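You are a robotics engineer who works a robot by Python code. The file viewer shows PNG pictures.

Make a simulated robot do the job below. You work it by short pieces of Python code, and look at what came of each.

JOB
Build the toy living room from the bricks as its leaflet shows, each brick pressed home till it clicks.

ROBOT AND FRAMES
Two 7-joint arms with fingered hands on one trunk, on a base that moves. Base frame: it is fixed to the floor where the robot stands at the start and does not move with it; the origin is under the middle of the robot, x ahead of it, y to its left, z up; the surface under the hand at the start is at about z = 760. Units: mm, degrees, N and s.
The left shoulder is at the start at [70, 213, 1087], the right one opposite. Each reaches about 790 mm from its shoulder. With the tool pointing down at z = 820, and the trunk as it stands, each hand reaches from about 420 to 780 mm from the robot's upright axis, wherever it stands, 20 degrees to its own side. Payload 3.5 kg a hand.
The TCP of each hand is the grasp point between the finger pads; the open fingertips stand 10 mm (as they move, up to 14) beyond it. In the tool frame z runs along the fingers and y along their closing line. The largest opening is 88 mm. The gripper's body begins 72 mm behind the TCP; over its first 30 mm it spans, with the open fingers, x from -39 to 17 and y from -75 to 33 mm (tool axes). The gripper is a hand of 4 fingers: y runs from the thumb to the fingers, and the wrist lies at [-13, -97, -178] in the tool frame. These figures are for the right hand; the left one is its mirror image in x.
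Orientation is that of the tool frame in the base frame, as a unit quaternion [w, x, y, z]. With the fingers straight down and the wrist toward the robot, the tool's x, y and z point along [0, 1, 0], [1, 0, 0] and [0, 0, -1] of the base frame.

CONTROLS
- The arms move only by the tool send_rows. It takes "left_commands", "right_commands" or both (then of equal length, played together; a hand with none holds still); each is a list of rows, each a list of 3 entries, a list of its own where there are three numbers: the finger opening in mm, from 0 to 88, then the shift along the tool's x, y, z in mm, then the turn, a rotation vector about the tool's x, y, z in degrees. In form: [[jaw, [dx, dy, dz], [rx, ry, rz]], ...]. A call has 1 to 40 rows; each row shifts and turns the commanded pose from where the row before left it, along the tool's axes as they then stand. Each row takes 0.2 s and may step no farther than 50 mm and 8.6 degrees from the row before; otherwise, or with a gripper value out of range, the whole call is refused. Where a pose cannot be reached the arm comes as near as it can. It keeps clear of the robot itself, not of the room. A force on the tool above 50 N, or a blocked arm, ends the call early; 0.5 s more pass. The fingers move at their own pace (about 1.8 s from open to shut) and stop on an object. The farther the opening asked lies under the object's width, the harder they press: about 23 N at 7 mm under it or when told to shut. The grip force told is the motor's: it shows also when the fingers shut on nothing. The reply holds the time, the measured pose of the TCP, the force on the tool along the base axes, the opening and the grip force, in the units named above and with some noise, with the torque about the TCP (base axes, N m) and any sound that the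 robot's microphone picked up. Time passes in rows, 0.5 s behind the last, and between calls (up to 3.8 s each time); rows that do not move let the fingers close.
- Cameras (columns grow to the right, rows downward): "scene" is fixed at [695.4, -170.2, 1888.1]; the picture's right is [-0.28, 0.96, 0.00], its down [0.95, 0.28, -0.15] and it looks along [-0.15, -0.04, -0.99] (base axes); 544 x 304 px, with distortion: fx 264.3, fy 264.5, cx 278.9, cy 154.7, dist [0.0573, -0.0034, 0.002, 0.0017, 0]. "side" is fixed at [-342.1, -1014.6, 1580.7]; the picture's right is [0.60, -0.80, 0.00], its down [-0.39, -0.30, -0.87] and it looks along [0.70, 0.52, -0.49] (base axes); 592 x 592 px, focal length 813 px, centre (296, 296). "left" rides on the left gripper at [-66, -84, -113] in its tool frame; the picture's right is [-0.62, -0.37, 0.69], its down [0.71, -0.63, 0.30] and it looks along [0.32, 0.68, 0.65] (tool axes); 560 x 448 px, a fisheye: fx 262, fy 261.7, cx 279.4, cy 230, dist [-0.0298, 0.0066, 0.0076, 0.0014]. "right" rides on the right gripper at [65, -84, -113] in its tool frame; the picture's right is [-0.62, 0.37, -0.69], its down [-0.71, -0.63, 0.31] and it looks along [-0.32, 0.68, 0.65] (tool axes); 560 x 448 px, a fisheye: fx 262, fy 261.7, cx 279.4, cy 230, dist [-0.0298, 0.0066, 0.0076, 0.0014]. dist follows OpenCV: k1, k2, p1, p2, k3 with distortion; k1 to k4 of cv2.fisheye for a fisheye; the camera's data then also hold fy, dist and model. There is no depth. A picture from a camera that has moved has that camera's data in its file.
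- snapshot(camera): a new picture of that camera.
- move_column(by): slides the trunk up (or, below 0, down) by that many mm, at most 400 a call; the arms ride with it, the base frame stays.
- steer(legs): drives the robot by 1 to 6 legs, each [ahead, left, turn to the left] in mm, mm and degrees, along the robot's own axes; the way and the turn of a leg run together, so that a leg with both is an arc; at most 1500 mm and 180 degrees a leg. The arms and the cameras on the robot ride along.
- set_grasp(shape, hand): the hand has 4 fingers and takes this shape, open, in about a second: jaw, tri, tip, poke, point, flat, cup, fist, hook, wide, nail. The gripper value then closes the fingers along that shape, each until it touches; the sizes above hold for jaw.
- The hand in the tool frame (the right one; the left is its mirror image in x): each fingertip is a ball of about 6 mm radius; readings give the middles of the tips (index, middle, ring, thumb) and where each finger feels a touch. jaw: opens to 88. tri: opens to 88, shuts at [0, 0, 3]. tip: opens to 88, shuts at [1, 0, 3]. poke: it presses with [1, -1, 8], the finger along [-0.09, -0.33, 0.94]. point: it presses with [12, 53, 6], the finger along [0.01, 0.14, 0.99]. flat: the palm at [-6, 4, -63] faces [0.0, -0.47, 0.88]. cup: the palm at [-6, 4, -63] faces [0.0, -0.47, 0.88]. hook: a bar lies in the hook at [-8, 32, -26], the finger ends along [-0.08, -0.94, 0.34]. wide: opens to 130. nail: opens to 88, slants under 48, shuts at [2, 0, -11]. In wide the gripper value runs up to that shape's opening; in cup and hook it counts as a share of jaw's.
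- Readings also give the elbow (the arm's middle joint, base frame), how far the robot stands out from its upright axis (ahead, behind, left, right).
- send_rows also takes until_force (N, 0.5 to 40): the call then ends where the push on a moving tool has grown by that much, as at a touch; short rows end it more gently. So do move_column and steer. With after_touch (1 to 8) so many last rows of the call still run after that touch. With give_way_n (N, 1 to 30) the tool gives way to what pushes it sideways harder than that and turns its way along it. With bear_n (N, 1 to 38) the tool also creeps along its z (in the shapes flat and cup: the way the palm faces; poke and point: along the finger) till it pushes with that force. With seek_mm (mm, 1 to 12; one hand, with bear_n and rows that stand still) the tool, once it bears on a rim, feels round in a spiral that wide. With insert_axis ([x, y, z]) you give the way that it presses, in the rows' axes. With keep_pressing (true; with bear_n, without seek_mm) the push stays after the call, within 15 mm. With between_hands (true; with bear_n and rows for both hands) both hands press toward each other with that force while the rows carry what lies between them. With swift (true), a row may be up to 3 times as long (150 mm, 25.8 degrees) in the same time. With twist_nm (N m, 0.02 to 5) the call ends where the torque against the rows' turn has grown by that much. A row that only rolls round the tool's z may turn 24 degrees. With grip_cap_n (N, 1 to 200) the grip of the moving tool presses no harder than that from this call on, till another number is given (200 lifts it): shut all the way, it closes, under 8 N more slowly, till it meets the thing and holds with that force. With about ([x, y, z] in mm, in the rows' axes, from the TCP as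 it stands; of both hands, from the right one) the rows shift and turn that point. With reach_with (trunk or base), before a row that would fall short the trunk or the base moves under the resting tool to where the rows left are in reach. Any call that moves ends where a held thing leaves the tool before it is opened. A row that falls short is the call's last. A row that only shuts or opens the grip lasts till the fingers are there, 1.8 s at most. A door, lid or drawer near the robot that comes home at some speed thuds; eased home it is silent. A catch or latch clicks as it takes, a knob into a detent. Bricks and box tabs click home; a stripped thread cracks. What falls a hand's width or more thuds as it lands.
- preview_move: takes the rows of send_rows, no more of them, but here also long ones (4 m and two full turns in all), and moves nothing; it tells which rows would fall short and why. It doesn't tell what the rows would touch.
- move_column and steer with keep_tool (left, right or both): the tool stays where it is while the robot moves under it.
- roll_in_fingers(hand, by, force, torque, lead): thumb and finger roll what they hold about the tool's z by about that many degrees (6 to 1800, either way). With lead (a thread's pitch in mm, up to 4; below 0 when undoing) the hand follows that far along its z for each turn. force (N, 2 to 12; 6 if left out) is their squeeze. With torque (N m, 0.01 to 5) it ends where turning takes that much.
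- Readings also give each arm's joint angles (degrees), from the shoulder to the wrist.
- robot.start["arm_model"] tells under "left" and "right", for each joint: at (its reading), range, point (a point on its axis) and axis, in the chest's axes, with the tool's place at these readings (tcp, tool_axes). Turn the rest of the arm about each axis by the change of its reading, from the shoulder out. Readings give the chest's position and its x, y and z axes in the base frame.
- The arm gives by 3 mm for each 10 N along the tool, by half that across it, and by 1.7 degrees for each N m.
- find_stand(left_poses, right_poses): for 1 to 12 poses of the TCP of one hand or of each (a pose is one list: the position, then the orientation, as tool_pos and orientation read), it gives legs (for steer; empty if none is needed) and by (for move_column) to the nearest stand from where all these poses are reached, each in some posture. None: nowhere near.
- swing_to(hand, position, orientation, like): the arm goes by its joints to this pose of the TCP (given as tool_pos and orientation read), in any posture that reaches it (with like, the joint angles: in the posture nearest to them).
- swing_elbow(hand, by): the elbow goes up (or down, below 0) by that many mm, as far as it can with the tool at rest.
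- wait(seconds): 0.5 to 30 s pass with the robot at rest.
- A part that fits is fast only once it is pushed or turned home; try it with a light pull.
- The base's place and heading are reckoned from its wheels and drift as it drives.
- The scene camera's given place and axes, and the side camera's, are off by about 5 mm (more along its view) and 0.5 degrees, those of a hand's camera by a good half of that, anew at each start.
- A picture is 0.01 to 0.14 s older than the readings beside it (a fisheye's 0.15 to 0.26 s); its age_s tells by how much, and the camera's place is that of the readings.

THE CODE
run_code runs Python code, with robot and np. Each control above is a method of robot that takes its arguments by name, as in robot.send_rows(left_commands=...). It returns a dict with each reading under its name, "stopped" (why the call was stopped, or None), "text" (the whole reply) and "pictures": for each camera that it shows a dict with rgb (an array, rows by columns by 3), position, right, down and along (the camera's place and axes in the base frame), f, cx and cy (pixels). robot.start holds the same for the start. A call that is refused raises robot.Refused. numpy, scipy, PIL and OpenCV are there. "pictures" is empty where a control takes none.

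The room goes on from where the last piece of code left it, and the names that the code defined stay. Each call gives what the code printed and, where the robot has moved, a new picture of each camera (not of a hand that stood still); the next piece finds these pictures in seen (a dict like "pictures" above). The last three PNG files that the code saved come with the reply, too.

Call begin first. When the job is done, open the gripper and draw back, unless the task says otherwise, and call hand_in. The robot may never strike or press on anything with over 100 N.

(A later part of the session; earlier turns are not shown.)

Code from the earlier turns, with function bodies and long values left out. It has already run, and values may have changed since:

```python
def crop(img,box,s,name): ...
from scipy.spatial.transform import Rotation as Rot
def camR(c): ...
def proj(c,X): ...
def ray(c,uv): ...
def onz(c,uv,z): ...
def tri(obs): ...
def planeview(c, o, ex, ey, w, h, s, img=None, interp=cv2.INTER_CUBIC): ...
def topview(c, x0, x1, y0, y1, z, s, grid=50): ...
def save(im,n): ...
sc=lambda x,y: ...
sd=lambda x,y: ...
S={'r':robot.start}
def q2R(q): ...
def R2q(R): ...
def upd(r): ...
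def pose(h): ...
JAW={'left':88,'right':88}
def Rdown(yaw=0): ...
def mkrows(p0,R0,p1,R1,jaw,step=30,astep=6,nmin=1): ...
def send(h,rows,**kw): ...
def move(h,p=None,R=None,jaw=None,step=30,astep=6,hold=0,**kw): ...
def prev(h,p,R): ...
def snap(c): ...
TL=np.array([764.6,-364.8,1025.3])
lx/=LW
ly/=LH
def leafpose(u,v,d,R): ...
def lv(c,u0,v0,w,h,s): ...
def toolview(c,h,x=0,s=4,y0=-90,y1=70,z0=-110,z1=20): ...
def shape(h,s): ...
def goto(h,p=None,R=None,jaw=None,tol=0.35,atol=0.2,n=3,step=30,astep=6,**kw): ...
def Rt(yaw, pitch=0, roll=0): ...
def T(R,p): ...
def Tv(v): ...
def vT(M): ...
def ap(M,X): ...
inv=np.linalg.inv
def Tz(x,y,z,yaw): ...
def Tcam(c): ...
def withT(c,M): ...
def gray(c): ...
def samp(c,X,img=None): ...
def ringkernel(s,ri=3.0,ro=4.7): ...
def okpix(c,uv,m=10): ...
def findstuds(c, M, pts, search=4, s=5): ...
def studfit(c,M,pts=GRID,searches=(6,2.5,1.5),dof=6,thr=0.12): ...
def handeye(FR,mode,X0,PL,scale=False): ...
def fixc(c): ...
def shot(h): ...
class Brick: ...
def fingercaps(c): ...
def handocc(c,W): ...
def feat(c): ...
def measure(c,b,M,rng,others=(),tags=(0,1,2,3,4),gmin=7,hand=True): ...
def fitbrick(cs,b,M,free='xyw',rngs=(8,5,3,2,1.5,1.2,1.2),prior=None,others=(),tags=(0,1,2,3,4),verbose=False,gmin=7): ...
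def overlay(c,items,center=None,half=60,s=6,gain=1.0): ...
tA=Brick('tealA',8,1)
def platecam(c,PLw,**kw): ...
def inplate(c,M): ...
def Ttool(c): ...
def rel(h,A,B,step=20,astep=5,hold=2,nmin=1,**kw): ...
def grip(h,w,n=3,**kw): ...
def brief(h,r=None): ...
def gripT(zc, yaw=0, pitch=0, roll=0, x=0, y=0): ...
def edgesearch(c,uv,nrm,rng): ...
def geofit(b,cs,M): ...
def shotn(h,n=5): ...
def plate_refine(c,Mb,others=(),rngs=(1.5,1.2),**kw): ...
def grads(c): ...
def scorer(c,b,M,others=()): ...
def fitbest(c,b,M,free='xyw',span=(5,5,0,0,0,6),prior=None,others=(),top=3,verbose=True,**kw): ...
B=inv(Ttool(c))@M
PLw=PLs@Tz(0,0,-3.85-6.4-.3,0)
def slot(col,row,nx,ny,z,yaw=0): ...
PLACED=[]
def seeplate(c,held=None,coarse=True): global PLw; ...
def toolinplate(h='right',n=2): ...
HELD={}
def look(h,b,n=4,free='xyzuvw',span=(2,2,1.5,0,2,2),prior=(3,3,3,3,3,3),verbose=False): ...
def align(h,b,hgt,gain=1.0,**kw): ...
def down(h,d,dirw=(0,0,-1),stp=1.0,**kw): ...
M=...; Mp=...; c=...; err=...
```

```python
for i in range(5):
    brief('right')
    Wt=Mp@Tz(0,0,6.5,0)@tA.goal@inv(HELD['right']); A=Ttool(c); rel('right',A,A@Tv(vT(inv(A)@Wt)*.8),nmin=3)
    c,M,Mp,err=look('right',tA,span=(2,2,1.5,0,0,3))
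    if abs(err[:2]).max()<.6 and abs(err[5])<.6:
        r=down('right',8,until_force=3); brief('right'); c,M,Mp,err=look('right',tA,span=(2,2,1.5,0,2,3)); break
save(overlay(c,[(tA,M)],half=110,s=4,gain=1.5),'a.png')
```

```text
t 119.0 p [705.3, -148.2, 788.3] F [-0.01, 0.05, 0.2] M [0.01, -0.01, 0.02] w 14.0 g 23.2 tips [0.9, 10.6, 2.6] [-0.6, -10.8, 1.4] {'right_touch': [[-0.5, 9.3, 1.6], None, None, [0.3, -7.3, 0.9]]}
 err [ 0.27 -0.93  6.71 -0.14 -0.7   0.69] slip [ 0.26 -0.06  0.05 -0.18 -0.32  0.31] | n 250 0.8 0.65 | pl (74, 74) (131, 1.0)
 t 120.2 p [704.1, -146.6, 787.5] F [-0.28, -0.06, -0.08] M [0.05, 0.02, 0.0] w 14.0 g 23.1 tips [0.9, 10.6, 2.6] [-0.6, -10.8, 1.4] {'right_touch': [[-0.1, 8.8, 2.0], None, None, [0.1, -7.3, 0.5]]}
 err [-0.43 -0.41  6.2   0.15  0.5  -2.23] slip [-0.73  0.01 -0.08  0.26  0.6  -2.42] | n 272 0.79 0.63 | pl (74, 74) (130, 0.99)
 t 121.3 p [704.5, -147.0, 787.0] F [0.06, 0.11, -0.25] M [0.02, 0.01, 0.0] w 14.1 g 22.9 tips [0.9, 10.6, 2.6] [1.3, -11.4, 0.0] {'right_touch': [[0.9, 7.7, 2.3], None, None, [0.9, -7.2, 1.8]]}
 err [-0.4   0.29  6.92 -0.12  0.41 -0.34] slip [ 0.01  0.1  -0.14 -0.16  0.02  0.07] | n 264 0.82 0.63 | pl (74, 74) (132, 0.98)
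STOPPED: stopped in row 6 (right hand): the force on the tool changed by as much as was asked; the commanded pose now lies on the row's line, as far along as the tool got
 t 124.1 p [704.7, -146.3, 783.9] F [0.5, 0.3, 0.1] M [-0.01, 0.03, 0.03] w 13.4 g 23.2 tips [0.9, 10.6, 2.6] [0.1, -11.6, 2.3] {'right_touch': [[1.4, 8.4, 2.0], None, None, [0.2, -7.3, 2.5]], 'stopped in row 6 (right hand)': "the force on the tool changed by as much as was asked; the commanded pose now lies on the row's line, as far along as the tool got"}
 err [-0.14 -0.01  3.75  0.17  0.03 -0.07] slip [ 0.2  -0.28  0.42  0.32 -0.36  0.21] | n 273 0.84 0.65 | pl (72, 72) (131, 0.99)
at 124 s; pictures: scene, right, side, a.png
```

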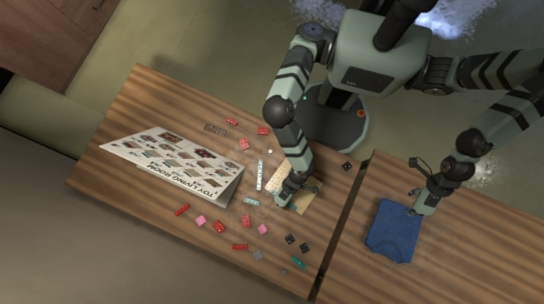

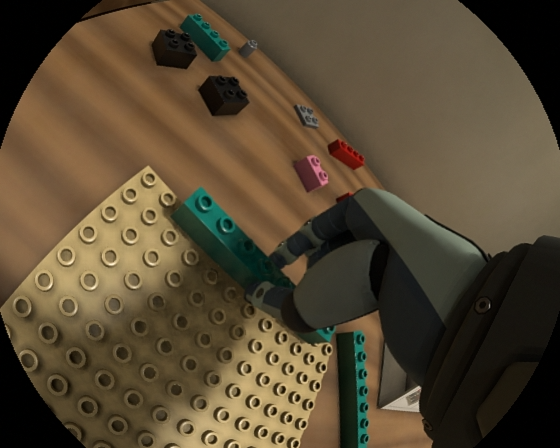

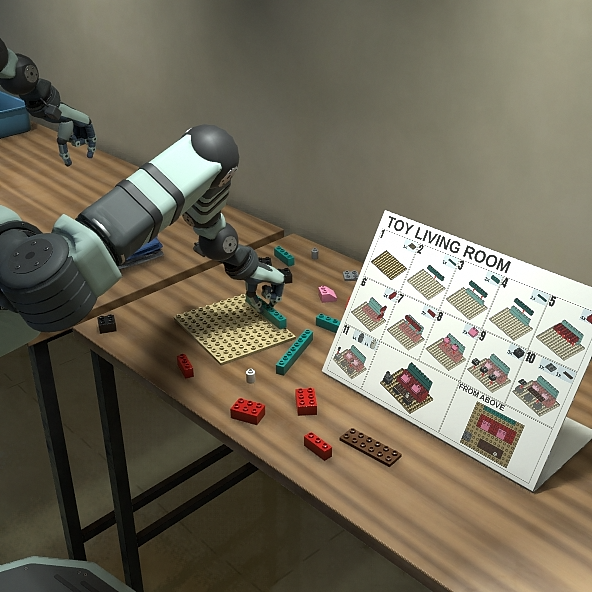

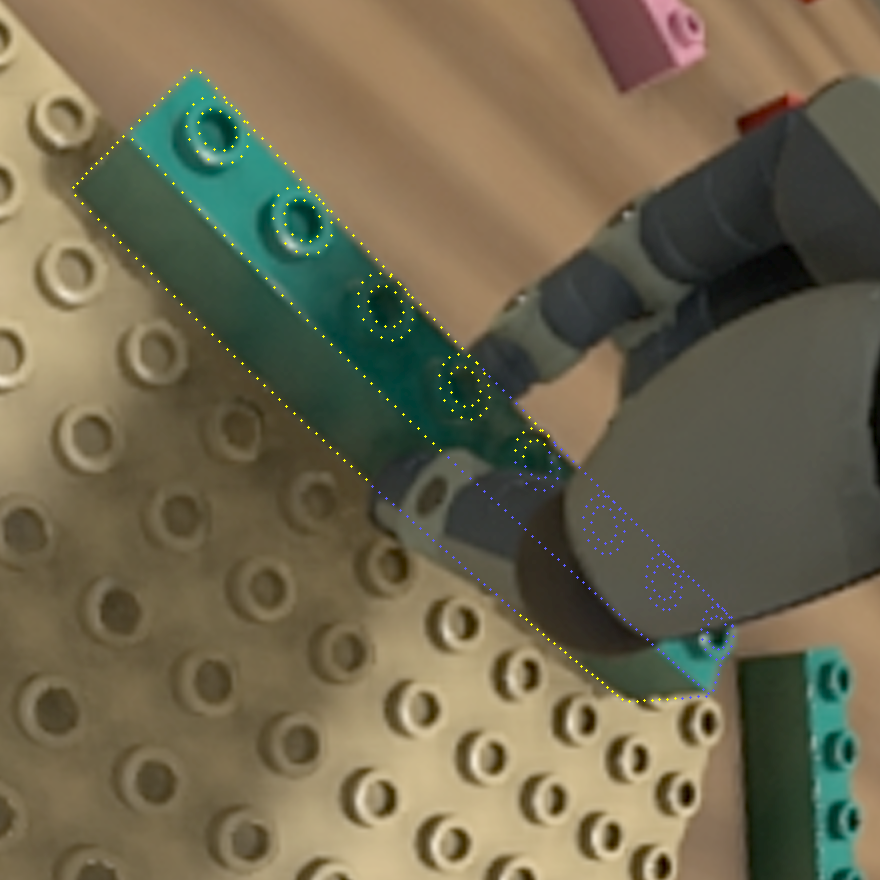

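```python
def bear(h,f,n=8,**kw):
    return send(h,[[JAW[h],[0,0,0],[0,0,0]]]*n,bear_n=f,**kw)
for f in (10,20):
    r=bear('right',f); print(r['text'].split('left_tool_pos')[0]); brief('right'); c,M,Mp,err=look('right',tA,span=(2,2,3,0,2,3))
    if err[2]<1: break
print(r['text'][-600:])
```

```text
time_s: 125.8

 t 125.8 p [704.7, -147.3, 782.1] F [-1.58, -0.41, 8.66] M [0.0, 0.02, 0.0] w 13.8 g 23.1 tips [0.9, 10.6, 2.6] [-0.8, -10.7, 0.6] {'right_touch': [[1.5, 8.1, 1.5], None, None, [0.1, -7.2, 1.9]]}
 err [-0.12  0.14  3.23  0.05 -0.   -0.07] slip [ 0.18 -0.06  0.75 -0.35 -0.17  0.04] | n 278 0.79 0.66 | pl (72, 72) (130, 1.0)
time_s: 127.7

 t 127.7 p [705.5, -146.8, 780.3] F [-3.92, -0.24, 17.48] M [0.03, 0.07, -0.04] w 14.2 g 22.9 tips [0.9, 10.6, 2.6] [-0.8, -10.7, 0.6] {'right_touch': [[1.1, 8.5, 2.1], None, None, [-0.5, -7.4, 1.8]]}
 err [-0.14  0.04  2.99 -0.5  -0.07 -0.01] slip [ 0.17 -0.47  1.31 -0.85 -0.21  0.19] | n 271 0.76 0.65 | pl (71, 71) (128, 1.0)
p_force: 22.9
right_shape: tip
right_fingertips: [[0.9, 10.6, 2.6], [-6.3, -2.3, -48.4], [-20.9, -3.6, -54.6], [-0.8, -10.7, 0.6]]
right_touch: [[1.1, 8.5, 2.1], -, -, [-0.5, -7.4, 1.8]]
right_joint angles: [112.1, 7.6, 35.2, 90.4, 45.6, 16.3, 12.5]
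right_elbow: [470.0, -236.8, 1171.7]
right joints allow a turn about the tool's z of: [60.0, -140.0]
trunk travel left (down, up): [-648.0, 192.0]
robot x, y, heading: [116.4, -0.7, -0.0]
stands out: [622.0, 265.0, 409.0, 301.0]
chest position: [119.4, 2.4, 1086.2]
chest axes: [[1.0, -0.0027, 0.0005], [0.0027, 1.0, -0.0013], [-0.0005, 0.0013, 1.0]]
at 128 s; pictures: scene, side
```

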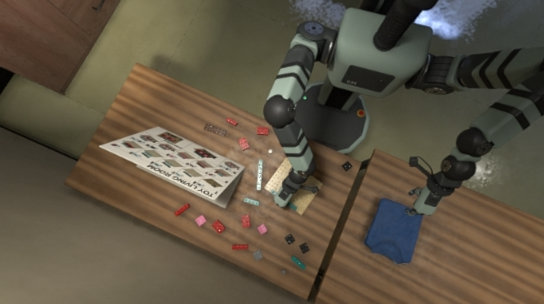

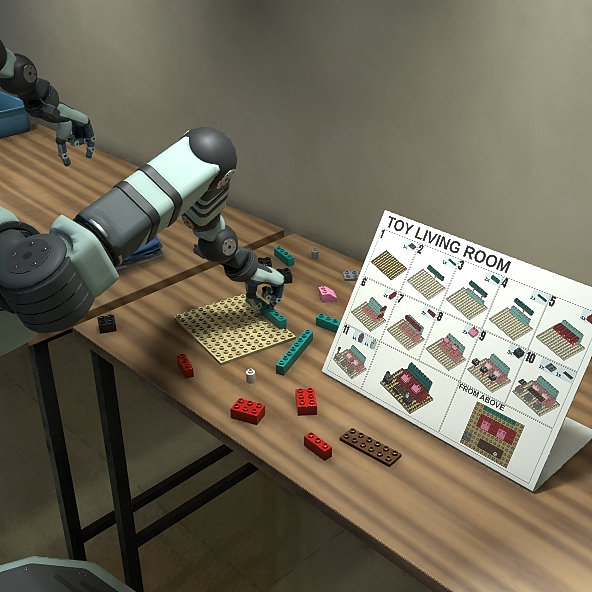

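```python
r=bear('right',28,12); brief('right'); print([l for l in r['text'].split('\n') if not l.startswith(('left','right','trunk','robot','stands','chest'))]); c,M,Mp,err=look('right',tA,span=(2,2,4,0,2,3))
```

```text
SOUND heard click
 t 130.4 p [705.8, -146.6, 777.4] F [-6.23, -0.18, 25.72] M [0.02, 0.07, -0.06] w 14.6 g 23.0 tips [1.1, 10.2, 1.7] [-0.8, -10.7, 0.6] {'right_touch': [[0.5, 7.9, 2.5], None, None, [-1.2, -8.9, 2.2]], 'heard': 'click'}
['time_s: 130.4', 'heard: click']
 err [-0.23  0.05  0.19  0.34  0.23  0.1 ] slip [ 0.26 -0.26  0.78  0.6   0.21  0.14] | n 277 0.8 0.67 | pl (70, 70) (129, 1.0)
at 130 s; pictures: scene, right, side
```

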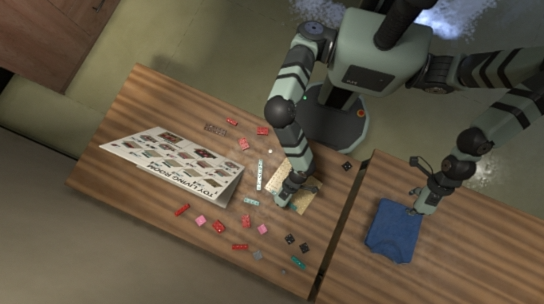

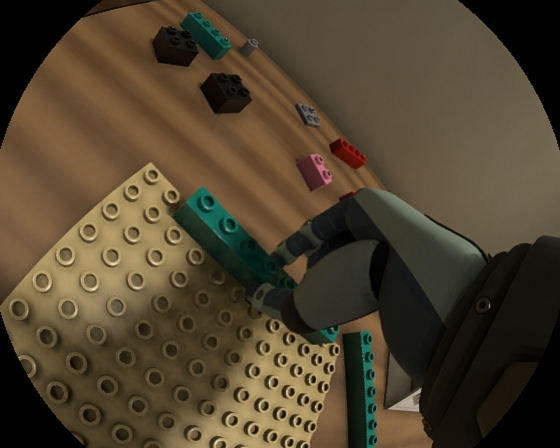

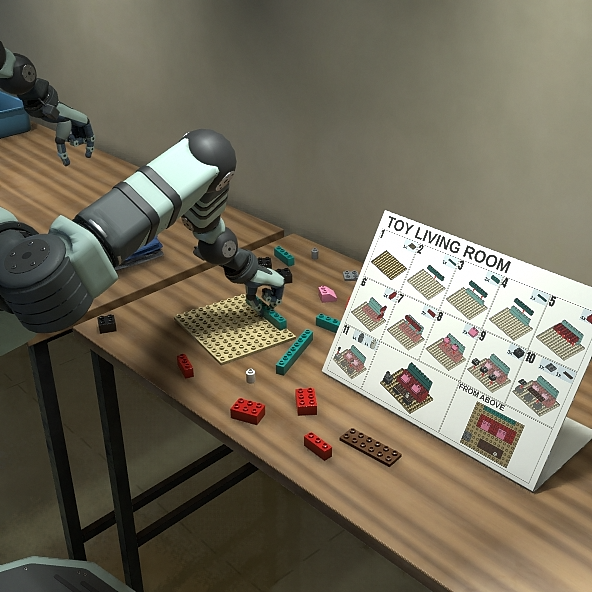

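```python
grip('right',6,2); brief('right')
grip('right',30,4); brief('right')
down('right',-50,stp=10); PLACED.append(tA); HELD['right']=None
c=shotn('right'); Mp,ip=seeplate(c); print(vT(Mp),ip['studs'],ip['outline'])
M,info=fitbest(c,tA,Mp@tA.goal,free='xyzuvw',span=(2,2,3,0,0,0)); print(vT(inv(Mp@tA.goal)@M))
ZT=759.6
def mk(name,nx,ny,x,y,a,kind='brick'):
    b=Brick(name,nx,ny,kind); b.M=Tz(x,y,ZT,a); return b
t4a=mk('t4a',4,1,750,-275,-90); t4b=mk('t4b',4,1,925.7,-24,67.4); tB=mk('tB',8,1,632.7,-274.3,12.5)
t4a.goal=slot(2,0,4,1,19.2); t4b.goal=slot(6,0,4,1,19.2); tB.goal=slot(2,0,8,1,38.4)
for p,R in [([750,-275,775],Rt(0)),([750,-275,775],Rt(0,0,15)),([925,-24,775],Rt(-23)),([633,-274,775],Rt(-78))]: prev('right',p,R)
```

```text
t 130.9 p [705.8, -146.6, 777.4] F [-6.5, -0.2, 28.83] M [0.05, 0.05, -0.06] w 14.6 g 23.0 tips [1.1, 10.2, 1.7] [-0.8, -10.7, 0.6] {'right_touch': [[1.2, 8.4, 2.6], None, None, [-1.0, -9.6, 2.2]]}
 t 133.9 p [709.9, -147.0, 778.1] F [0.1, 0.08, 0.18] M [-0.02, 0.0, 0.03] w 31.7 g 0.0 tips [0.1, 21.2, 2.9] [-0.1, -21.0, 1.8] {}
[ 639.45 -126.21  759.96   -0.47   -0.13 -107.2 ] (81, 81) (147, 0.99)
tealA n 314 inl 0.86 rms 0.29 score 0.693 sd [0.09 0.15 0.26 0.27 0.25 0.15]
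[-0.15  0.15  0.02  0.09  0.21  0.13]
every row is in reach
right fingertips at the last pose, as now bent (base frame): [[771.0, -274.0, 772.0], [747.0, -281.0, 815.0], [744.0, -295.0, 822.0], [728.0, -274.0, 773.0]]
every row is in reach
right fingertips at the last pose, as now bent (base frame): [[771.0, -273.0, 772.0], [747.0, -291.0, 812.0], [744.0, -307.0, 815.0], [728.0, -274.0, 773.0]]
right hand would fall short: row 4, 5, 6 (row 4: the arm is stretched; short by 16.0 mm and 0.0 degrees; no clear posture reaches the last pose from here; it does with the base 200.0 mm ahead and 0.0 to the left; with reach_with the robot looks for a place from which the rows are in reach)
right fingertips at the last pose, as now bent (base frame): [[945.0, -32.0, 773.0], [920.0, -29.0, 816.0], [912.0, -41.0, 823.0], [906.0, -15.0, 774.0]]
every row is in reach
right fingertips at the last pose, as now bent (base frame): [[637.0, -293.0, 772.0], [626.0, -271.0, 815.0], [611.0, -271.0, 822.0], [629.0, -251.0, 773.0]]
at 135 s; pictures: scene, right, side
```

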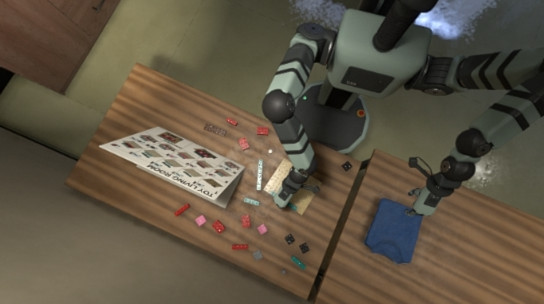

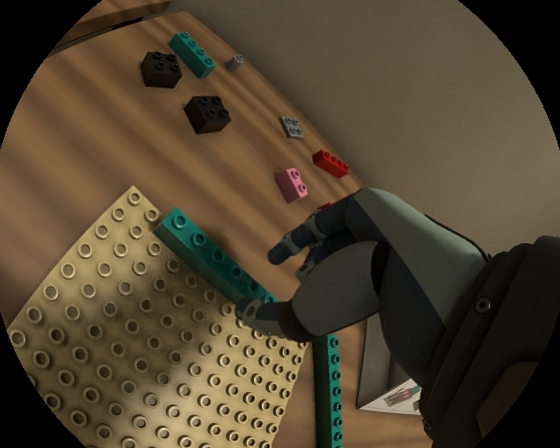

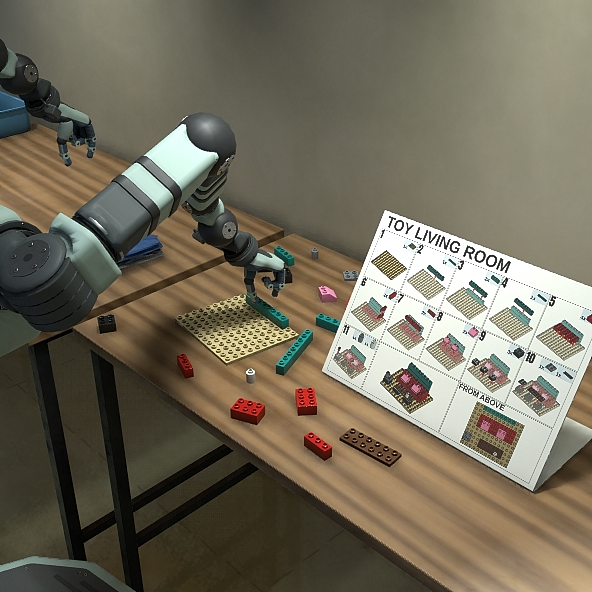

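```python
AM=robot.start['arm_model']
def armpts(h,r=None):
    r=r or S['r']; m=AM[h]; q=np.array(r[h+'_joint angles'])-m['at']; Mx=np.eye(4); out=[]
    for a,p,d in zip(m['axis'],m['point'],q):
        p=np.array(p); out.append(ap(Mx,p)); R=Rot.from_rotvec(np.array(a)/np.linalg.norm(a)*np.radians(d)).as_matrix(); Mx=Mx@T(R,p-R@p)
    out.append(ap(Mx,m['tcp'])); return np.array(out)@np.array(r['chest axes'])+r['chest position']
def dleaf(X):
    X=np.atleast_2d(X); u=np.clip((X-TL)@lx,0,420); v=np.clip((X-TL)@ly,0,298); return np.linalg.norm(X-(TL+u[:,None]*lx+v[:,None]*ly),axis=1)
def handspheres(h):
    s=1 if h=='right' else -1
    L_=[([0,28,2],8),([0,-28,2],8),([0,33,-30],12),([0,-35,-30],12),([-15,25,-40],22),([-8,20,-75],30),([-8,-25,-85],38),([-10,-60,-125],40),([-13,-97,-178],45),([65,-84,-113],25),([35,-85,-135],20)]
    return np.array([[p[0]*s,p[1],p[2]] for p,r in L_],float),np.array([r for p,r in L_])
def handclear(h,W):
    p,r=handspheres(h); return float((dleaf(ap(W,p))-r).min())
def armclear(h):
    A=armpts(h); out=[]
    for a,b,r in((A[1],A[3],62),(A[3],A[4],55),(A[4],A[6],45)):
        out.append(float((dleaf(a+(b-a)*np.linspace(0,1,12)[:,None])-r).min()))
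    p,R=pose(h); return np.round(out+[handclear(h,T(R,p))])
def Tnow(h): p,R=pose(h); return T(R,p)
def up(W,d): return Tz(0,0,d,0)@W
def travel(h,W,z=880,jaw=None):
    A=Tnow(h)
    if A[2,3]<z-5: r=move(h,[A[0,3],A[1,3],z],A[:3,:3],step=25); assert not r['stopped']
    A=Tnow(h); Bm=W.copy(); Bm[2,3]=max(z,W[2,3])
    cl=min(handclear(h,T(A[:3,:3]@Rot.from_rotvec(Rot.from_matrix(A[:3,:3].T@Bm[:3,:3]).as_rotvec()*u).as_matrix(),A[:3,3]*(1-u)+Bm[:3,3]*u)) for u in np.linspace(0,1,15))
    cl=min(cl,handclear(h,W)); assert cl>10,('leaflet clearance',cl)
    for X in (Bm,W):
        r=goto(h,X[:3,3],X[:3,:3],jaw=jaw,n=1,tol=2,atol=1); assert not r['stopped']
        E=vT(inv(X)@Tnow(h)); assert np.linalg.norm(E[:3])<9 and np.linalg.norm(E[3:])<3,E
def flat(M,z=None):
    return Tz(M[0,3],M[1,3],M[2,3] if z is None else z,np.degrees(np.arctan2(M[1,0],M[0,0])))
def findb(h,b,span=(8,8,0,0,0,8),n=3,zp=1.0):
    c=shotn(h,n); M,info=fitbest(c,b,flat(b.M,ZT),free='xyw',span=span,verbose=False)
    M,i2=fitbrick(c,b,M,free='xyzw',rngs=(1.5,1.2,1.2),prior=[9,9,zp,9,9,9]); 
    print(' find',b.name,vT(M)[[0,1,2,5]],'moved',vT(inv(flat(b.M))@M)[[0,1,5]],'n',i2['n'],i2['inl'],'score',round(info['score'],2)); b.M=M; return c,info['score']
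def approach(h,b,G,width,z=880,hov=45,extra=18,span=(8,8,0,0,0,8)):
    travel(h,up(b.M@G,hov),z,jaw=width+extra); print(' clear',armclear(h))
    c,s=findb(h,b,span); assert s>0.45,s
    return c
def grasp(h,b,G,width,c,sq=10,lift=45):
    r=rel(h,Ttool(c),up(b.M@G,22),step=12); assert not r['stopped']
    c,s=findb(h,b,(3,3,0,0,0,3)); assert s>0.4,s
    r=rel(h,Ttool(c),b.M@G,step=6); assert not r['stopped']
    c,s=findb(h,b,(2,2,0,0,0,2)); E=vT(inv(b.M@G)@Ttool(c)); print(' tool off',E,'F',r[h+'_contact_force'],'clear',armclear(h))
    if np.linalg.norm(E[:3])>1.5:
        rel(h,Ttool(c),b.M@G); c,s=findb(h,b,(2,2,0,0,0,2)); print(' tool off',vT(inv(b.M@G)@Ttool(c)))
    grip(h,width+4,3); r=grip(h,max(0,width-sq),5); brief(h)
    HELD[h]=inv(Ttool(c))@b.M
    r=down(h,-lift,stp=8); grip(h,JAW[h],2)
    return inhand(h,b)
def inhand(h,b,span=(2,2,1.5,4,3,4)):
    c=shotn(h,4); M,info=fitbest(c,b,Ttool(c)@HELD[h],free='xyzuvw',span=span,prior=(3,3,2,4,4,4)); Bn=inv(Ttool(c))@M
    print(' slip',vT(inv(HELD[h])@Bn),'w',S['r'][h+'_grip_width']); HELD[h]=Bn; return c,M
G=gripT(12.5); print(handclear('right',t4a.M@G),armclear('right'))
c=approach('right',t4a,G,16)
save(overlay(c,[(t4a,t4a.M)],half=70,s=5,gain=1.5),'a.png')
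```

```text
29.27991712077062 [308. 250. 184. 165.]
 clear [305. 114.  34.  37.]
 find t4a [ 750.11 -272.19  760.06  -90.18] moved [-2.81  0.11 -0.18] n 220 0.83 score 0.64
at 140 s; pictures: scene, right, side, a.png
```

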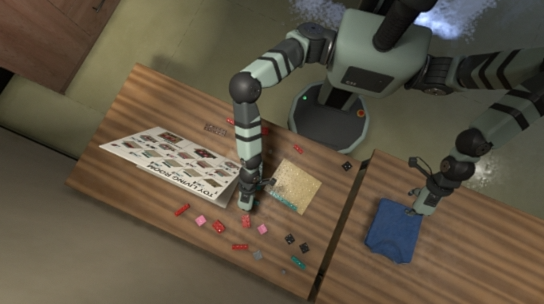

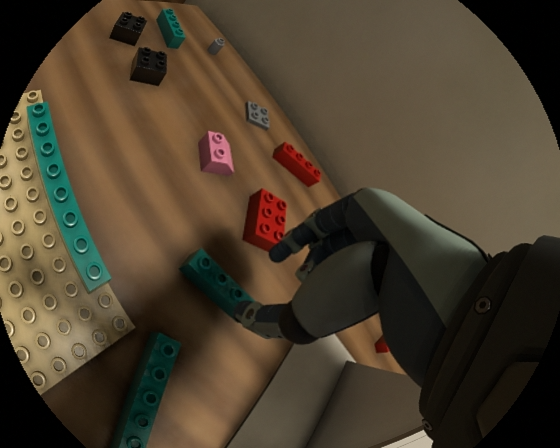

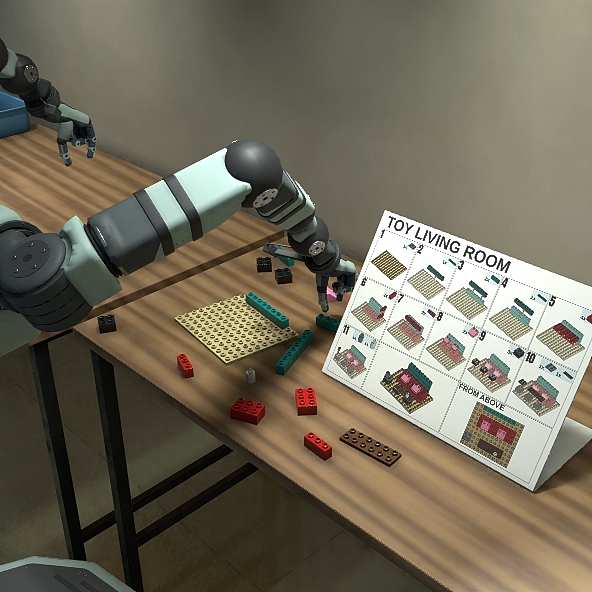

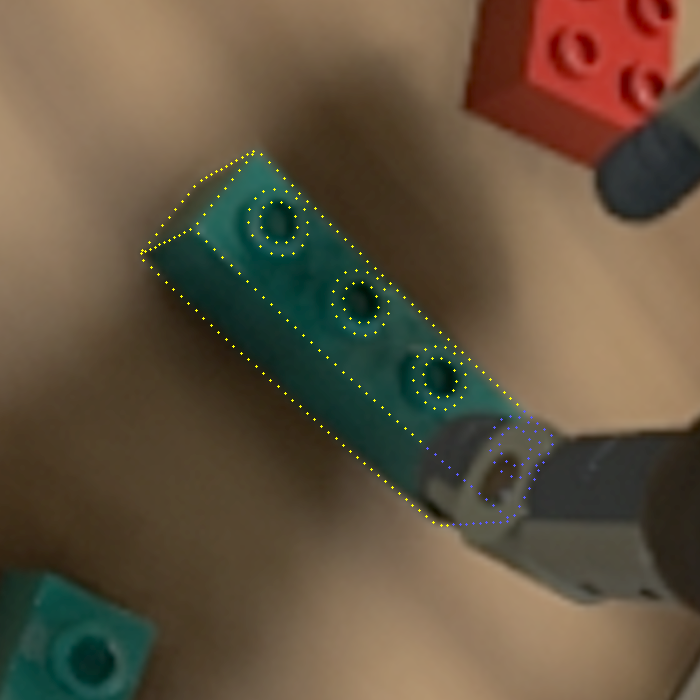

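```python
c,M=grasp('right',t4a,G,16,c)
def goalW(h,b,Mp,hgt,off=(0,0)): return Mp@Tz(off[0],off[1],hgt,0)@b.goal@inv(HELD[h])
def bring(h,b,z=880,hov=32,off=(0,0)):
    travel(h,goalW(h,b,PLw,hov,off),z)
    o=look(h,b,n=3); ip=LAST['ip']; assert ip['outline'][1]>.8 and ip['studs'][0]>25,'plate?'
    return o
LAST={}
_seeplate=seeplate
def seeplate(c,held=None):
    M,ip=_seeplate(c,held); LAST['ip']=ip; return M,ip
def lineup(h,b,o,hgt=6.5,off=(0,0),tol=.55,atol=None,tries=7,**kw):
    c,M,Mp,err=o; atol=atol or np.degrees(.65/max(b.half)); Rg=b.goal[:3,:3]
    for i in range(tries):
        e=Rg@err[:3]-[off[0],off[1],hgt]
        if abs(e[:2]).max()<tol and abs(e[2])<1.6 and (abs(err[5])<atol or b.kind=='round') and abs(err[3:5]).max()<1.5: return (c,M,Mp,err),True
        A=Ttool(c); d=vT(inv(A)@goalW(h,b,Mp,hgt,off)); g=1 if np.linalg.norm(e)>2 else .75
        r=rel(h,A,A@Tv(d*g),step=6,astep=2.5,until_force=4) if np.linalg.norm(e)>3 else rel(h,A,A@Tv(d*g),astep=2.5)
        c,M,Mp,err=look(h,b,**kw)
        if r['stopped']: break
    return (c,M,Mp,err),False
def touch(h,b,d=6,f=3,**kw):
    r=down(h,d,until_force=f); print(' F',r[h+'_contact_force']); return look(h,b,span=(2,2,3,0,2,3),**kw)
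def upd(r):
    S['r']=r
    if r.get('stopped'): print('  [stopped:',r['stopped'][:95],']')
    if r.get('heard'): print('  HEARD',r['heard'],r['time_s']); S.setdefault('heard',[]).append((r['time_s'],r['heard']))
    return r
def brief(h,r=None):
    r=r or S['r']; t=r[h+'_fingertips']
    print(' t',r['time_s'],'p',r[h+'_tool_pos'],'F',r.get(h+'_mean force',r[h+'_contact_force']),'w',r[h+'_grip_width'],'g',r[h+'_grasp_force'],'tips',t[0],t[3],'touch',r.get(h+'_touch'))
o=bring('right',t4a)
o,ok=lineup('right',t4a,o,12,tol=1.2,atol=2); o,ok=lineup('right',t4a,o); print(ok)
if ok: o=touch('right',t4a)
save(overlay(o[0],[(t4a,o[1])],half=90,s=4,gain=1.5),'a.png')
```

```text
find t4a [ 748.22 -272.53  759.45  -90.32] moved [ 0.35 -1.88 -0.14] n 185 0.79 score 0.59
 find t4a [ 749.25 -271.87  760.14  -90.39] moved [-0.67  1.02 -0.06] n 173 0.85 score 0.6
 tool off [-0.62  0.16 -0.56 -0.32 -0.16 -0.14] F [0.2, -0.1, -0.1] clear [278.  90.  25.  32.]
 t 146.1 p [750.0, -272.5, 776.0] F [-0.08, 0.0, 0.19] M [0.01, 0.01, 0.0] w 11.1 g 16.6 tips [3.0, 10.5, 3.2] [-0.3, -11.1, 2.3] {'right_touch': [[1.8, 7.7, 2.3], None, None, [-0.4, -7.2, 1.4]]}
t4a n 109 inl 0.63 rms 0.38 score 0.506 sd [0.18 0.43 0.48 0.69 0.5  0.57]
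 slip [-2.65  2.71  0.04 -1.44  3.38 -6.83] w 11.1
  off [-0.6 -2.1  2.6] [-0.   -0.16  0.  ]
 err [ 4.01 -1.24 32.82  0.45 -2.79  7.32] slip [ 2.22 -1.43 -0.35  0.68 -2.7   7.15] | n 144 0.72 0.56 | pl (83, 83) (162, 0.99)
 err [-1.44  0.62 14.37 -0.25 -0.94  1.9 ] slip [-0.15 -0.46  1.57 -0.45 -0.83  2.27] | n 153 0.88 0.6 | pl (75, 75) (65, 0.98)
 err [ 0.33 -0.7  11.33  1.    0.36 -1.67] slip [-0.5   0.09 -0.12  0.79  0.35 -2.04] | n 155 0.85 0.62 | pl (76, 76) (65, 1.0)
 err [-0.28  0.66  6.79 -0.5   0.03 -0.49] slip [-0.04 -0.15  0.03 -0.31  0.15 -0.14] | n 147 0.87 0.59 | pl (75, 75) (65, 0.97)
 err [-0.43 -0.05  6.12  0.1   0.13 -0.  ] slip [ 0.06  0.13 -0.08  0.2  -0.14 -0.04] | n 147 0.82 0.59 | pl (75, 75) (64, 0.98)
True
  [stopped: stopped in row 6 (right hand): the force on the tool changed by as much as was asked; the comma ]
 F [0.4, -0.3, -1.0]
 err [ 0.17  0.13  2.97 -0.6  -0.33 -0.2 ] slip [ 0.53 -0.12  0.24 -0.68 -0.47 -0.13] | n 138 0.83 0.57 | pl (74, 74) (61, 0.95)
at 158 s; pictures: scene, right, side, a.png
```

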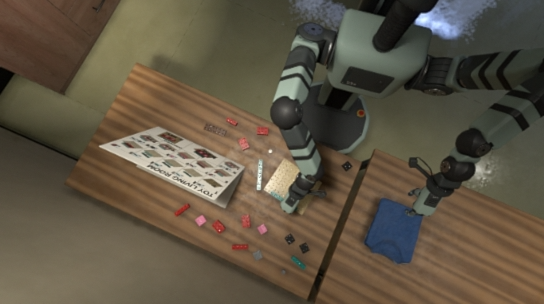

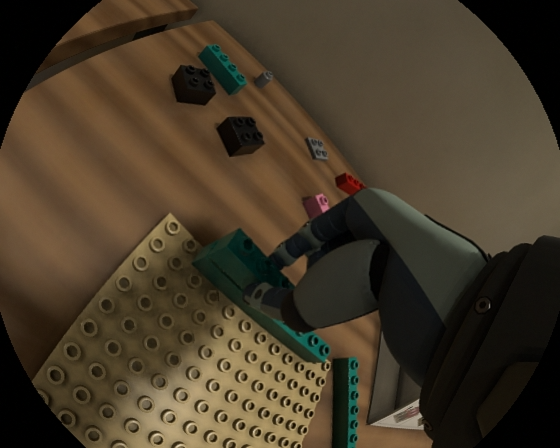

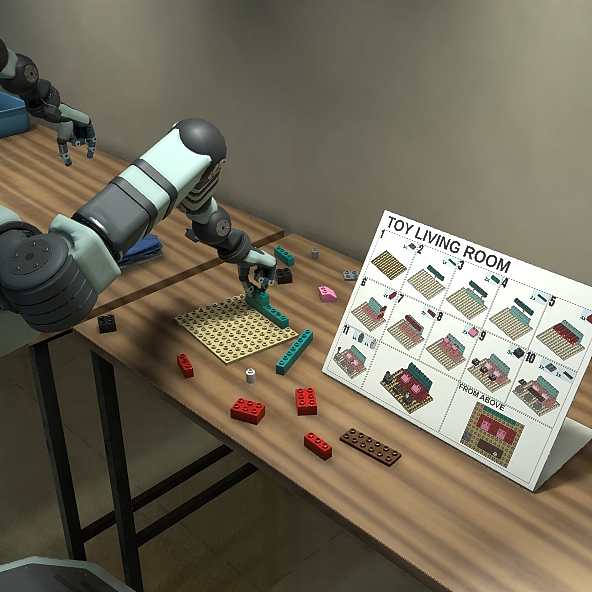

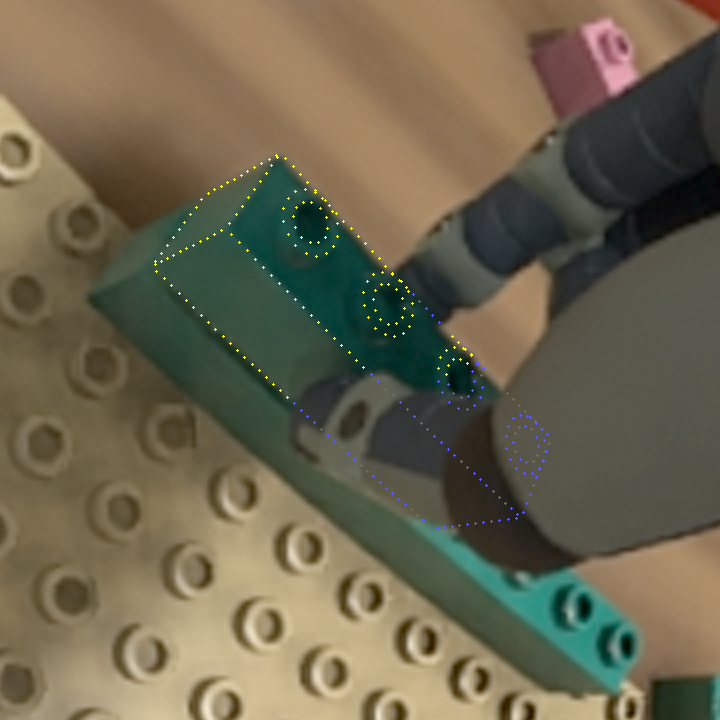

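```python
def press(h,b,fs=(20,27),axis=None,**kw):
    k={} if axis is None else dict(insert_axis=axis)
    for f in fs:
        r=bear(h,f,9,**k); brief(h)
        if r.get('heard'): break
    return bool(r.get('heard')),look(h,b,span=(2,2,4,0,2,3),**kw)
def unload(h):
    for i in range(5):
        r=S['r']; F=np.array(r.get(h+'_mean force',r[h+'_contact_force']))
        if F[2]<2.5 and np.hypot(F[0],F[1])<2: break
        d=F*[.15,.15,.27]; p,R=pose(h); send(h,[[JAW[h],(R.T@d/2).tolist(),[0,0,0]]]*2+[[JAW[h],[0,0,0],[0,0,0]]]*3)
        print('  unload F',S['r'].get(h+'_mean force'))
def release(h,b,w,lift=45):
    unload(h); grip(h,w,4); F=S['r'][h+'_contact_force']; r=down(h,-lift,stp=9,until_force=4); grip(h,w,1); HELD[h]=None
    return check(h,b)
def check(h,b):
    c=shotn(h,4); PLACED.append(b) if b not in PLACED else None
    Mp,ip=seeplate(c); M,info=fitbest(c,b,Mp@b.goal,free='xyzuvw',span=(2,2,3,0,0,0),prior=(3,3,3,2,2,2),others=[(o,Mp@o.goal) for o in PLACED if o is not b])
    print(' SEAT',b.name,vT(inv(Mp@b.goal)@M),'plate',vT(Mp)[[0,1,2,5]],ip['studs'],ip['outline']); return c,M
ok,o=press('right',t4a)
if ok: c,M=release('right',t4a,30)
```

```text
HEARD click 160.4
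 t 160.4 p [718.7, -116.0, 796.3] F [-3.05, 0.51, 14.68] w 12.9 g 23.5 tips [0.8, 8.6, 2.1] [-0.6, -11.6, 1.8] touch [[1.0, 6.8, 2.5], None, None, [-0.1, -9.7, 1.6]]
 err [-0.04 -0.23 -0.02 -0.72 -0.16 -0.26] slip [ 0.08 -1.73  3.03 -0.75 -0.07 -0.01] | n 123 0.83 0.63 | pl (70, 70) (57, 1.0)
  unload F [-0.85, 0.25, 12.26]
  unload F [-0.35, -0.23, 7.64]
  unload F [0.12, 0.32, 4.4]
  unload F [1.0, 0.28, 2.92]
  unload F [1.31, -0.07, 1.78]
t4a n 146 inl 0.88 rms 0.25 score 0.621 sd [0.28 0.45 0.72 0.75 0.61 0.39]
 SEAT t4a [ 0.19  0.48 -0.72  0.43 -0.27 -0.19] plate [ 638.81 -126.    760.7  -106.96] (82, 82) (80, 0.95)
at 171 s; pictures: scene, right, side
```

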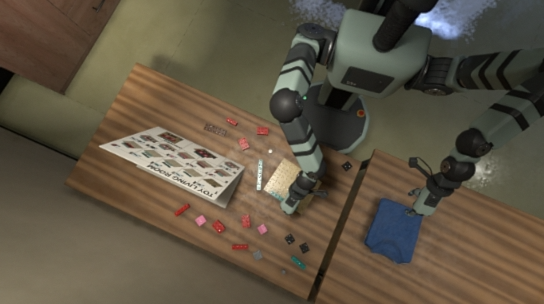

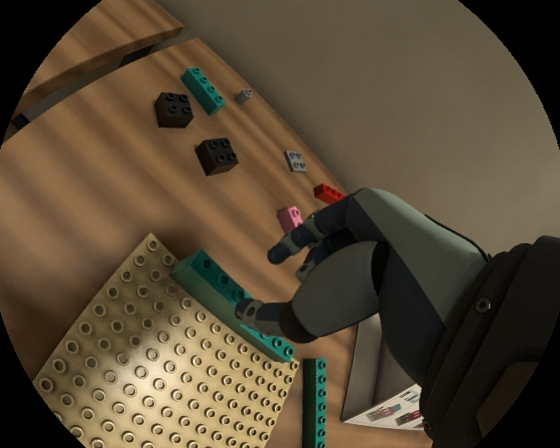

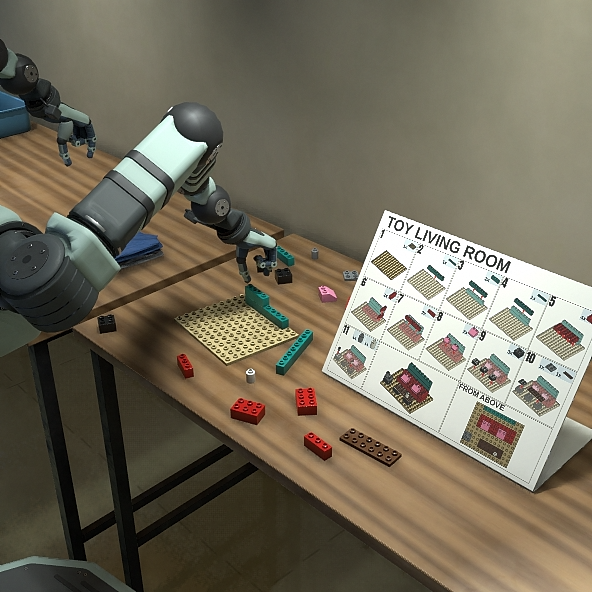

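```python
s=seen['side']
print(onz(s,[[75,329]],759.6), onz(s,[[101,362]],720))
for uv in ([104,380],[133,580],[42,380],[79,580]):
    d=ray(s,uv)[0]; print(uv,[np.round(s['position']+d*(x-s['position'][0])/d[0]) for x in(440,480,520)])
crop(s['rgb'],(0,300,300,592),3,'a.png')
r=robot.find_stand(right_poses=[[925,-24,775]+R2q(Rt(-23)),[972,-70,775]+R2q(Rt(-10)),[580,-110,790]+R2q(Rt(-17))]); print(r['text'])
```

```text
[[459.8  117.06 759.6 ]] [[450.76  39.96 720.  ]]
[104, 380] [array([440.,  24., 692.]), array([480.,  77., 646.]), array([520., 131., 601.])]
[133, 580] [array([440.,  22., 155.]), array([480.,  75.,  83.]), array([520., 128.,  10.])]
[42, 380] [array([440., 228., 604.]), array([480., 292., 554.]), array([520., 356., 504.])]
[79, 580] [array([440., 231.,  12.]), array([480., 295., -68.]), array([ 520.,  358., -148.])]
legs: [[150.0, -150.0, 0.0], [0.0, 0.0, 30.0]]
by: 0.0
at 171 s; pictures: scene, side, a.png
```

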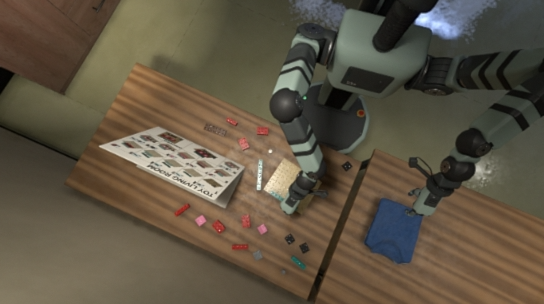

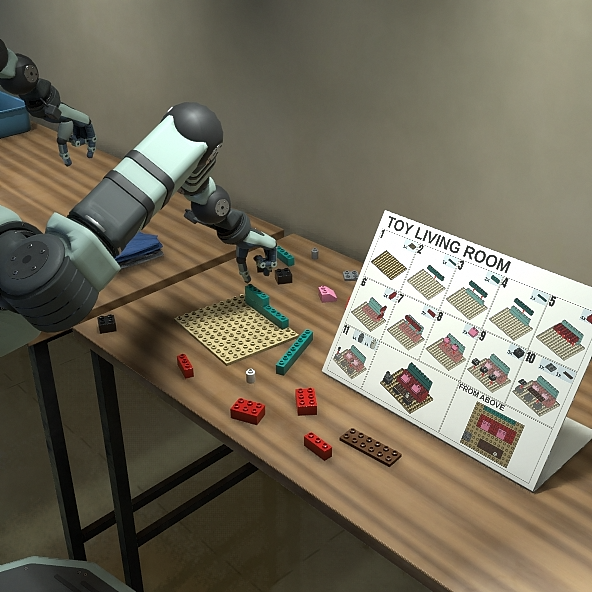

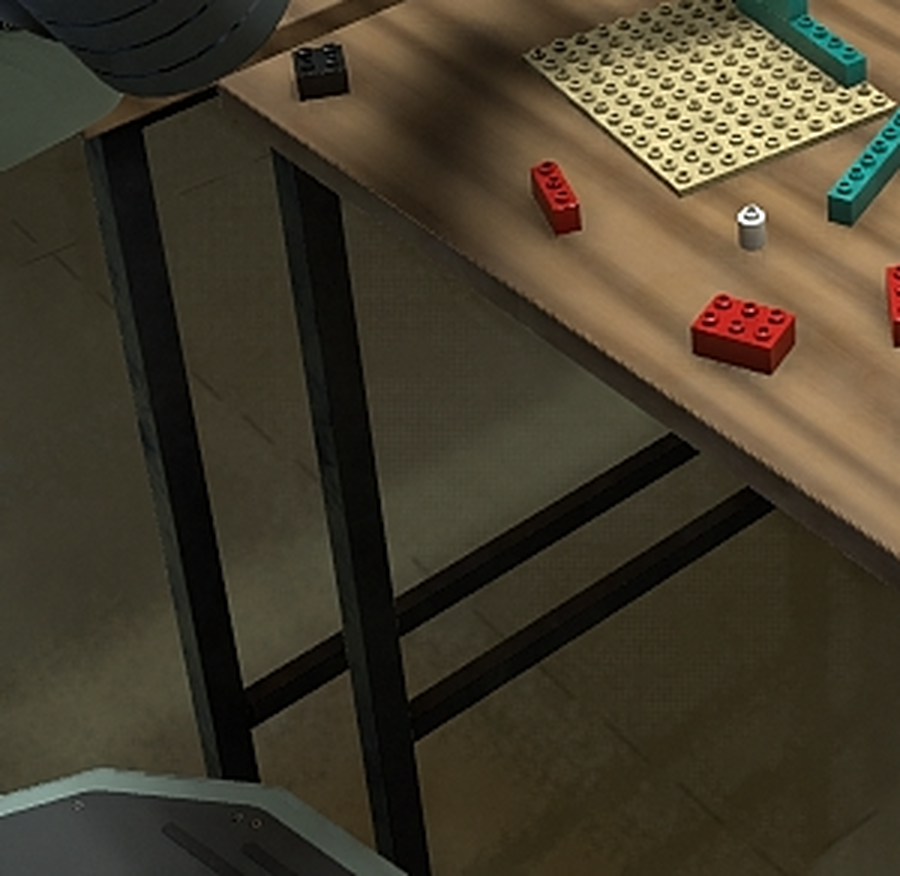

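```python
def driveto(x,y,th):
    X,Y,TH=S['r']['robot x, y, heading']; d=Rot.from_euler('z',-TH,degrees=True).apply([x-X,y-Y,0]); legs=[[float(d[0]),float(d[1]),0]]
    if abs(th-TH)>1: legs.append([0,0,float(th-TH)])
    r=upd(robot.steer(legs=legs)); print('base',r['robot x, y, heading'],'R',r['right_tool_pos'],'L',r['left_tool_pos'],'clear',armclear('right'),armclear('left'))
move('right',[640,-20,930],Rt(-17))
driveto(230,-150,20)
G=gripT(12.5); t4b.M=Tz(925.7,-24,ZT,67.4-180)
prev('right',(t4b.M@G)[:3,3],(t4b.M@G)[:3,:3])
c=approach('right',t4b,G,16,span=(14,14,0,0,0,6))
save(overlay(c,[(t4b,t4b.M)],half=70,s=4,gain=1.5),'a.png')
```

```text
base [233.4, -152.2, 20.0] R [728.8, 6.2, 929.5] L [609.3, 222.4, 1039.1] clear [280. 299. 324. 323.] [587. 612. 590. 530.]
every row is in reach
right fingertips at the last pose, as now bent (base frame): [[945.0, -31.0, 772.0], [920.0, -29.0, 815.0], [912.0, -40.0, 822.0], [905.0, -15.0, 773.0]]
 clear [216. 225. 321. 327.]
 find t4b [ 925.46  -25.78  759.79 -112.35] moved [1.74 0.46 0.25] n 201 0.93 score 0.66
at 179 s; pictures: scene, right, left, side, a.png
```

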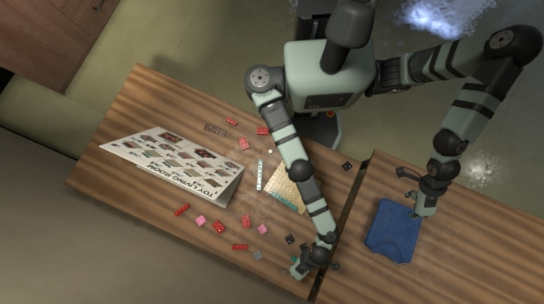

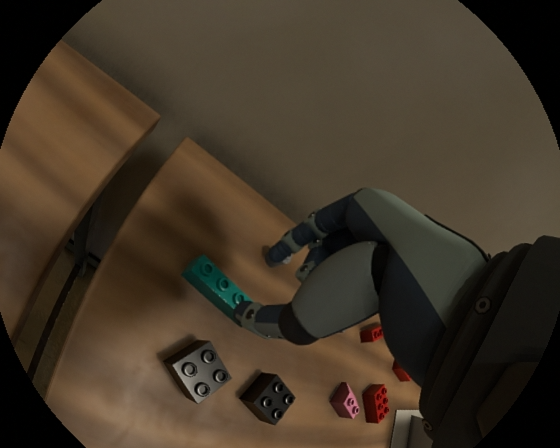

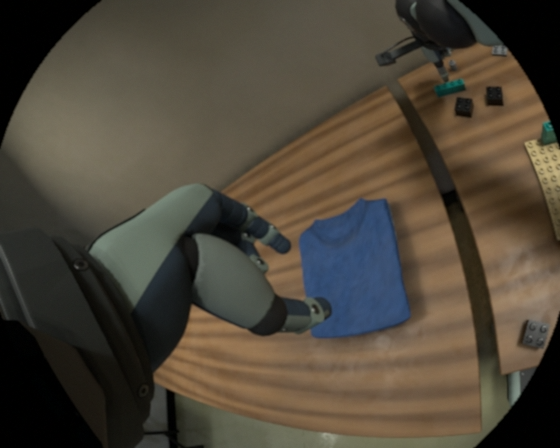

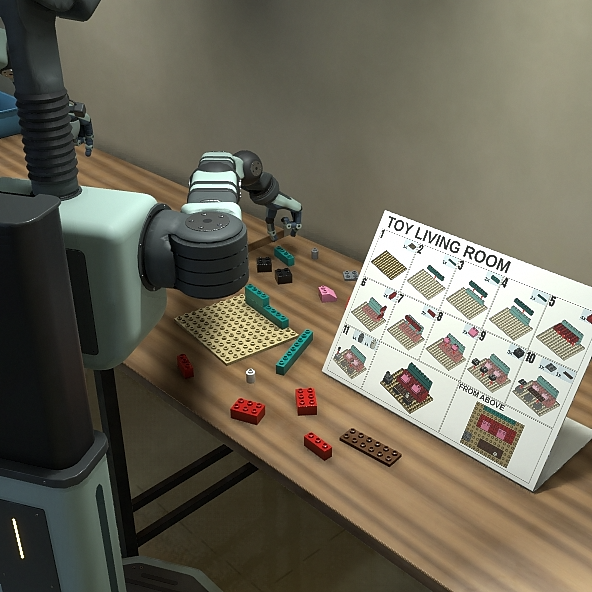

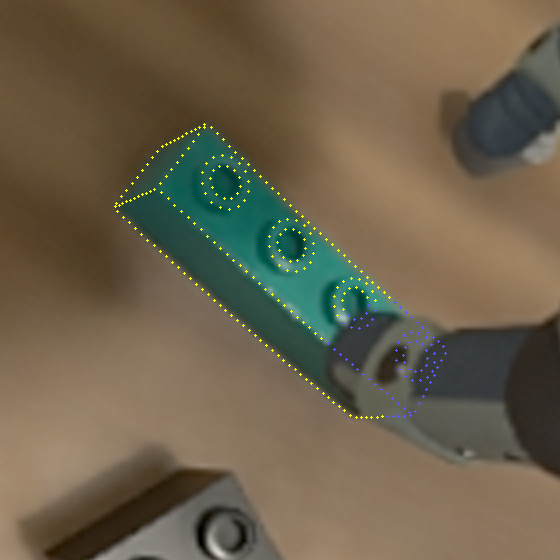

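```python
c,M=grasp('right',t4b,G,16,c,sq=16)
o=bring('right',t4b,off=(3,0))
o,ok=lineup('right',t4b,o,26,off=(3,0),tol=1.2,atol=3)
o,ok=lineup('right',t4b,o,11,off=(2.5,0),tol=1.2,atol=2); o,ok=lineup('right',t4b,o,off=(.2,0)); print(ok,armclear('right'))
if ok: o=touch('right',t4b)
save(overlay(o[0],[(t4b,o[1])],half=90,s=4,gain=1.5),'a.png')
```

```text
find t4b [ 925.46  -26.21  759.96 -112.34] moved [0.4  0.16 0.01] n 199 0.9 score 0.64
 find t4b [ 925.48  -27.42  759.46 -112.24] moved [1.12 0.48 0.1 ] n 173 0.86 score 0.58
 tool off [ 1.39 -0.17  0.06  0.16 -0.03  0.19] F [0.3, -0.8, -0.1] clear [204. 213. 316. 328.]
 t 184.8 p [926.4, -26.5, 774.3] F [0.21, 0.2, 0.1] w 13.9 g 23.4 tips [0.9, 10.0, 2.1] [-0.6, -11.3, 2.0] touch [[1.1, 8.0, 2.3], None, None, [0.5, -8.1, 1.7]]
t4b n 138 inl 0.86 rms 0.29 score 0.575 sd [0.16 0.32 0.46 0.47 0.37 0.32]
 slip [-1.07  0.15 -0.78 -1.03 -0.34 -0.73] w 13.9
 err [-0.29 -0.55 32.93 -1.15 -0.37  8.28] slip [ 0.84 -0.29 -0.2  -0.97 -0.63  8.  ] | n 140 0.79 0.56 | pl (86, 86) (166, 1.0)
 err [ 1.42 -1.3  26.67 -0.12  1.23 -5.19] slip [-1.06  0.02 -0.18 -0.26  1.23 -5.06] | n 152 0.8 0.62 | pl (83, 83) (158, 0.99)
 err [ 2.41 -0.84 27.61 -1.39 -0.3  -0.2 ] slip [-0.52 -1.72  1.58 -1.35 -0.41 -0.21] | n 157 0.82 0.64 | pl (80, 80) (154, 1.0)
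 err [ 3.84  1.83 25.28  1.25 -0.02 -0.2 ] slip [ 0.51  1.67 -1.32  1.55  0.18 -0.03] | n 154 0.84 0.64 | pl (78, 79) (150, 1.0)
 err [ 3.26 -0.01 25.55 -0.26 -0.01  0.08] slip [-0.1  -0.31  0.24 -0.26 -0.04 -0.06] | n 153 0.89 0.64 | pl (79, 80) (155, 1.0)
 err [ 2.35 -1.11 10.6  -0.07 -0.44 -0.44] slip [ 0.3   0.22 -0.22  0.17 -0.48 -0.5 ] | n 146 0.85 0.65 | pl (79, 79) (148, 1.0)
 err [ 0.6   0.48  6.16 -0.09 -0.47 -0.25] slip [ 0.08 -0.33  0.18 -0.43 -0.21 -0.31] | n 130 0.82 0.63 | pl (75, 75) (142, 1.0)
True [218. 215. 152. 132.]
  [stopped: stopped in row 6 (right hand): the force on the tool changed by as much as was asked; the comma ]
 F [-0.2, 0.4, 0.8]
 err [ 0.84  0.92  4.11 -0.65 -0.54 -0.19] slip [-0.08  0.07  0.26 -0.45 -0.12  0.13] | n 126 0.89 0.61 | pl (74, 75) (141, 1.0)
at 201 s; pictures: scene, right, side, a.png
```

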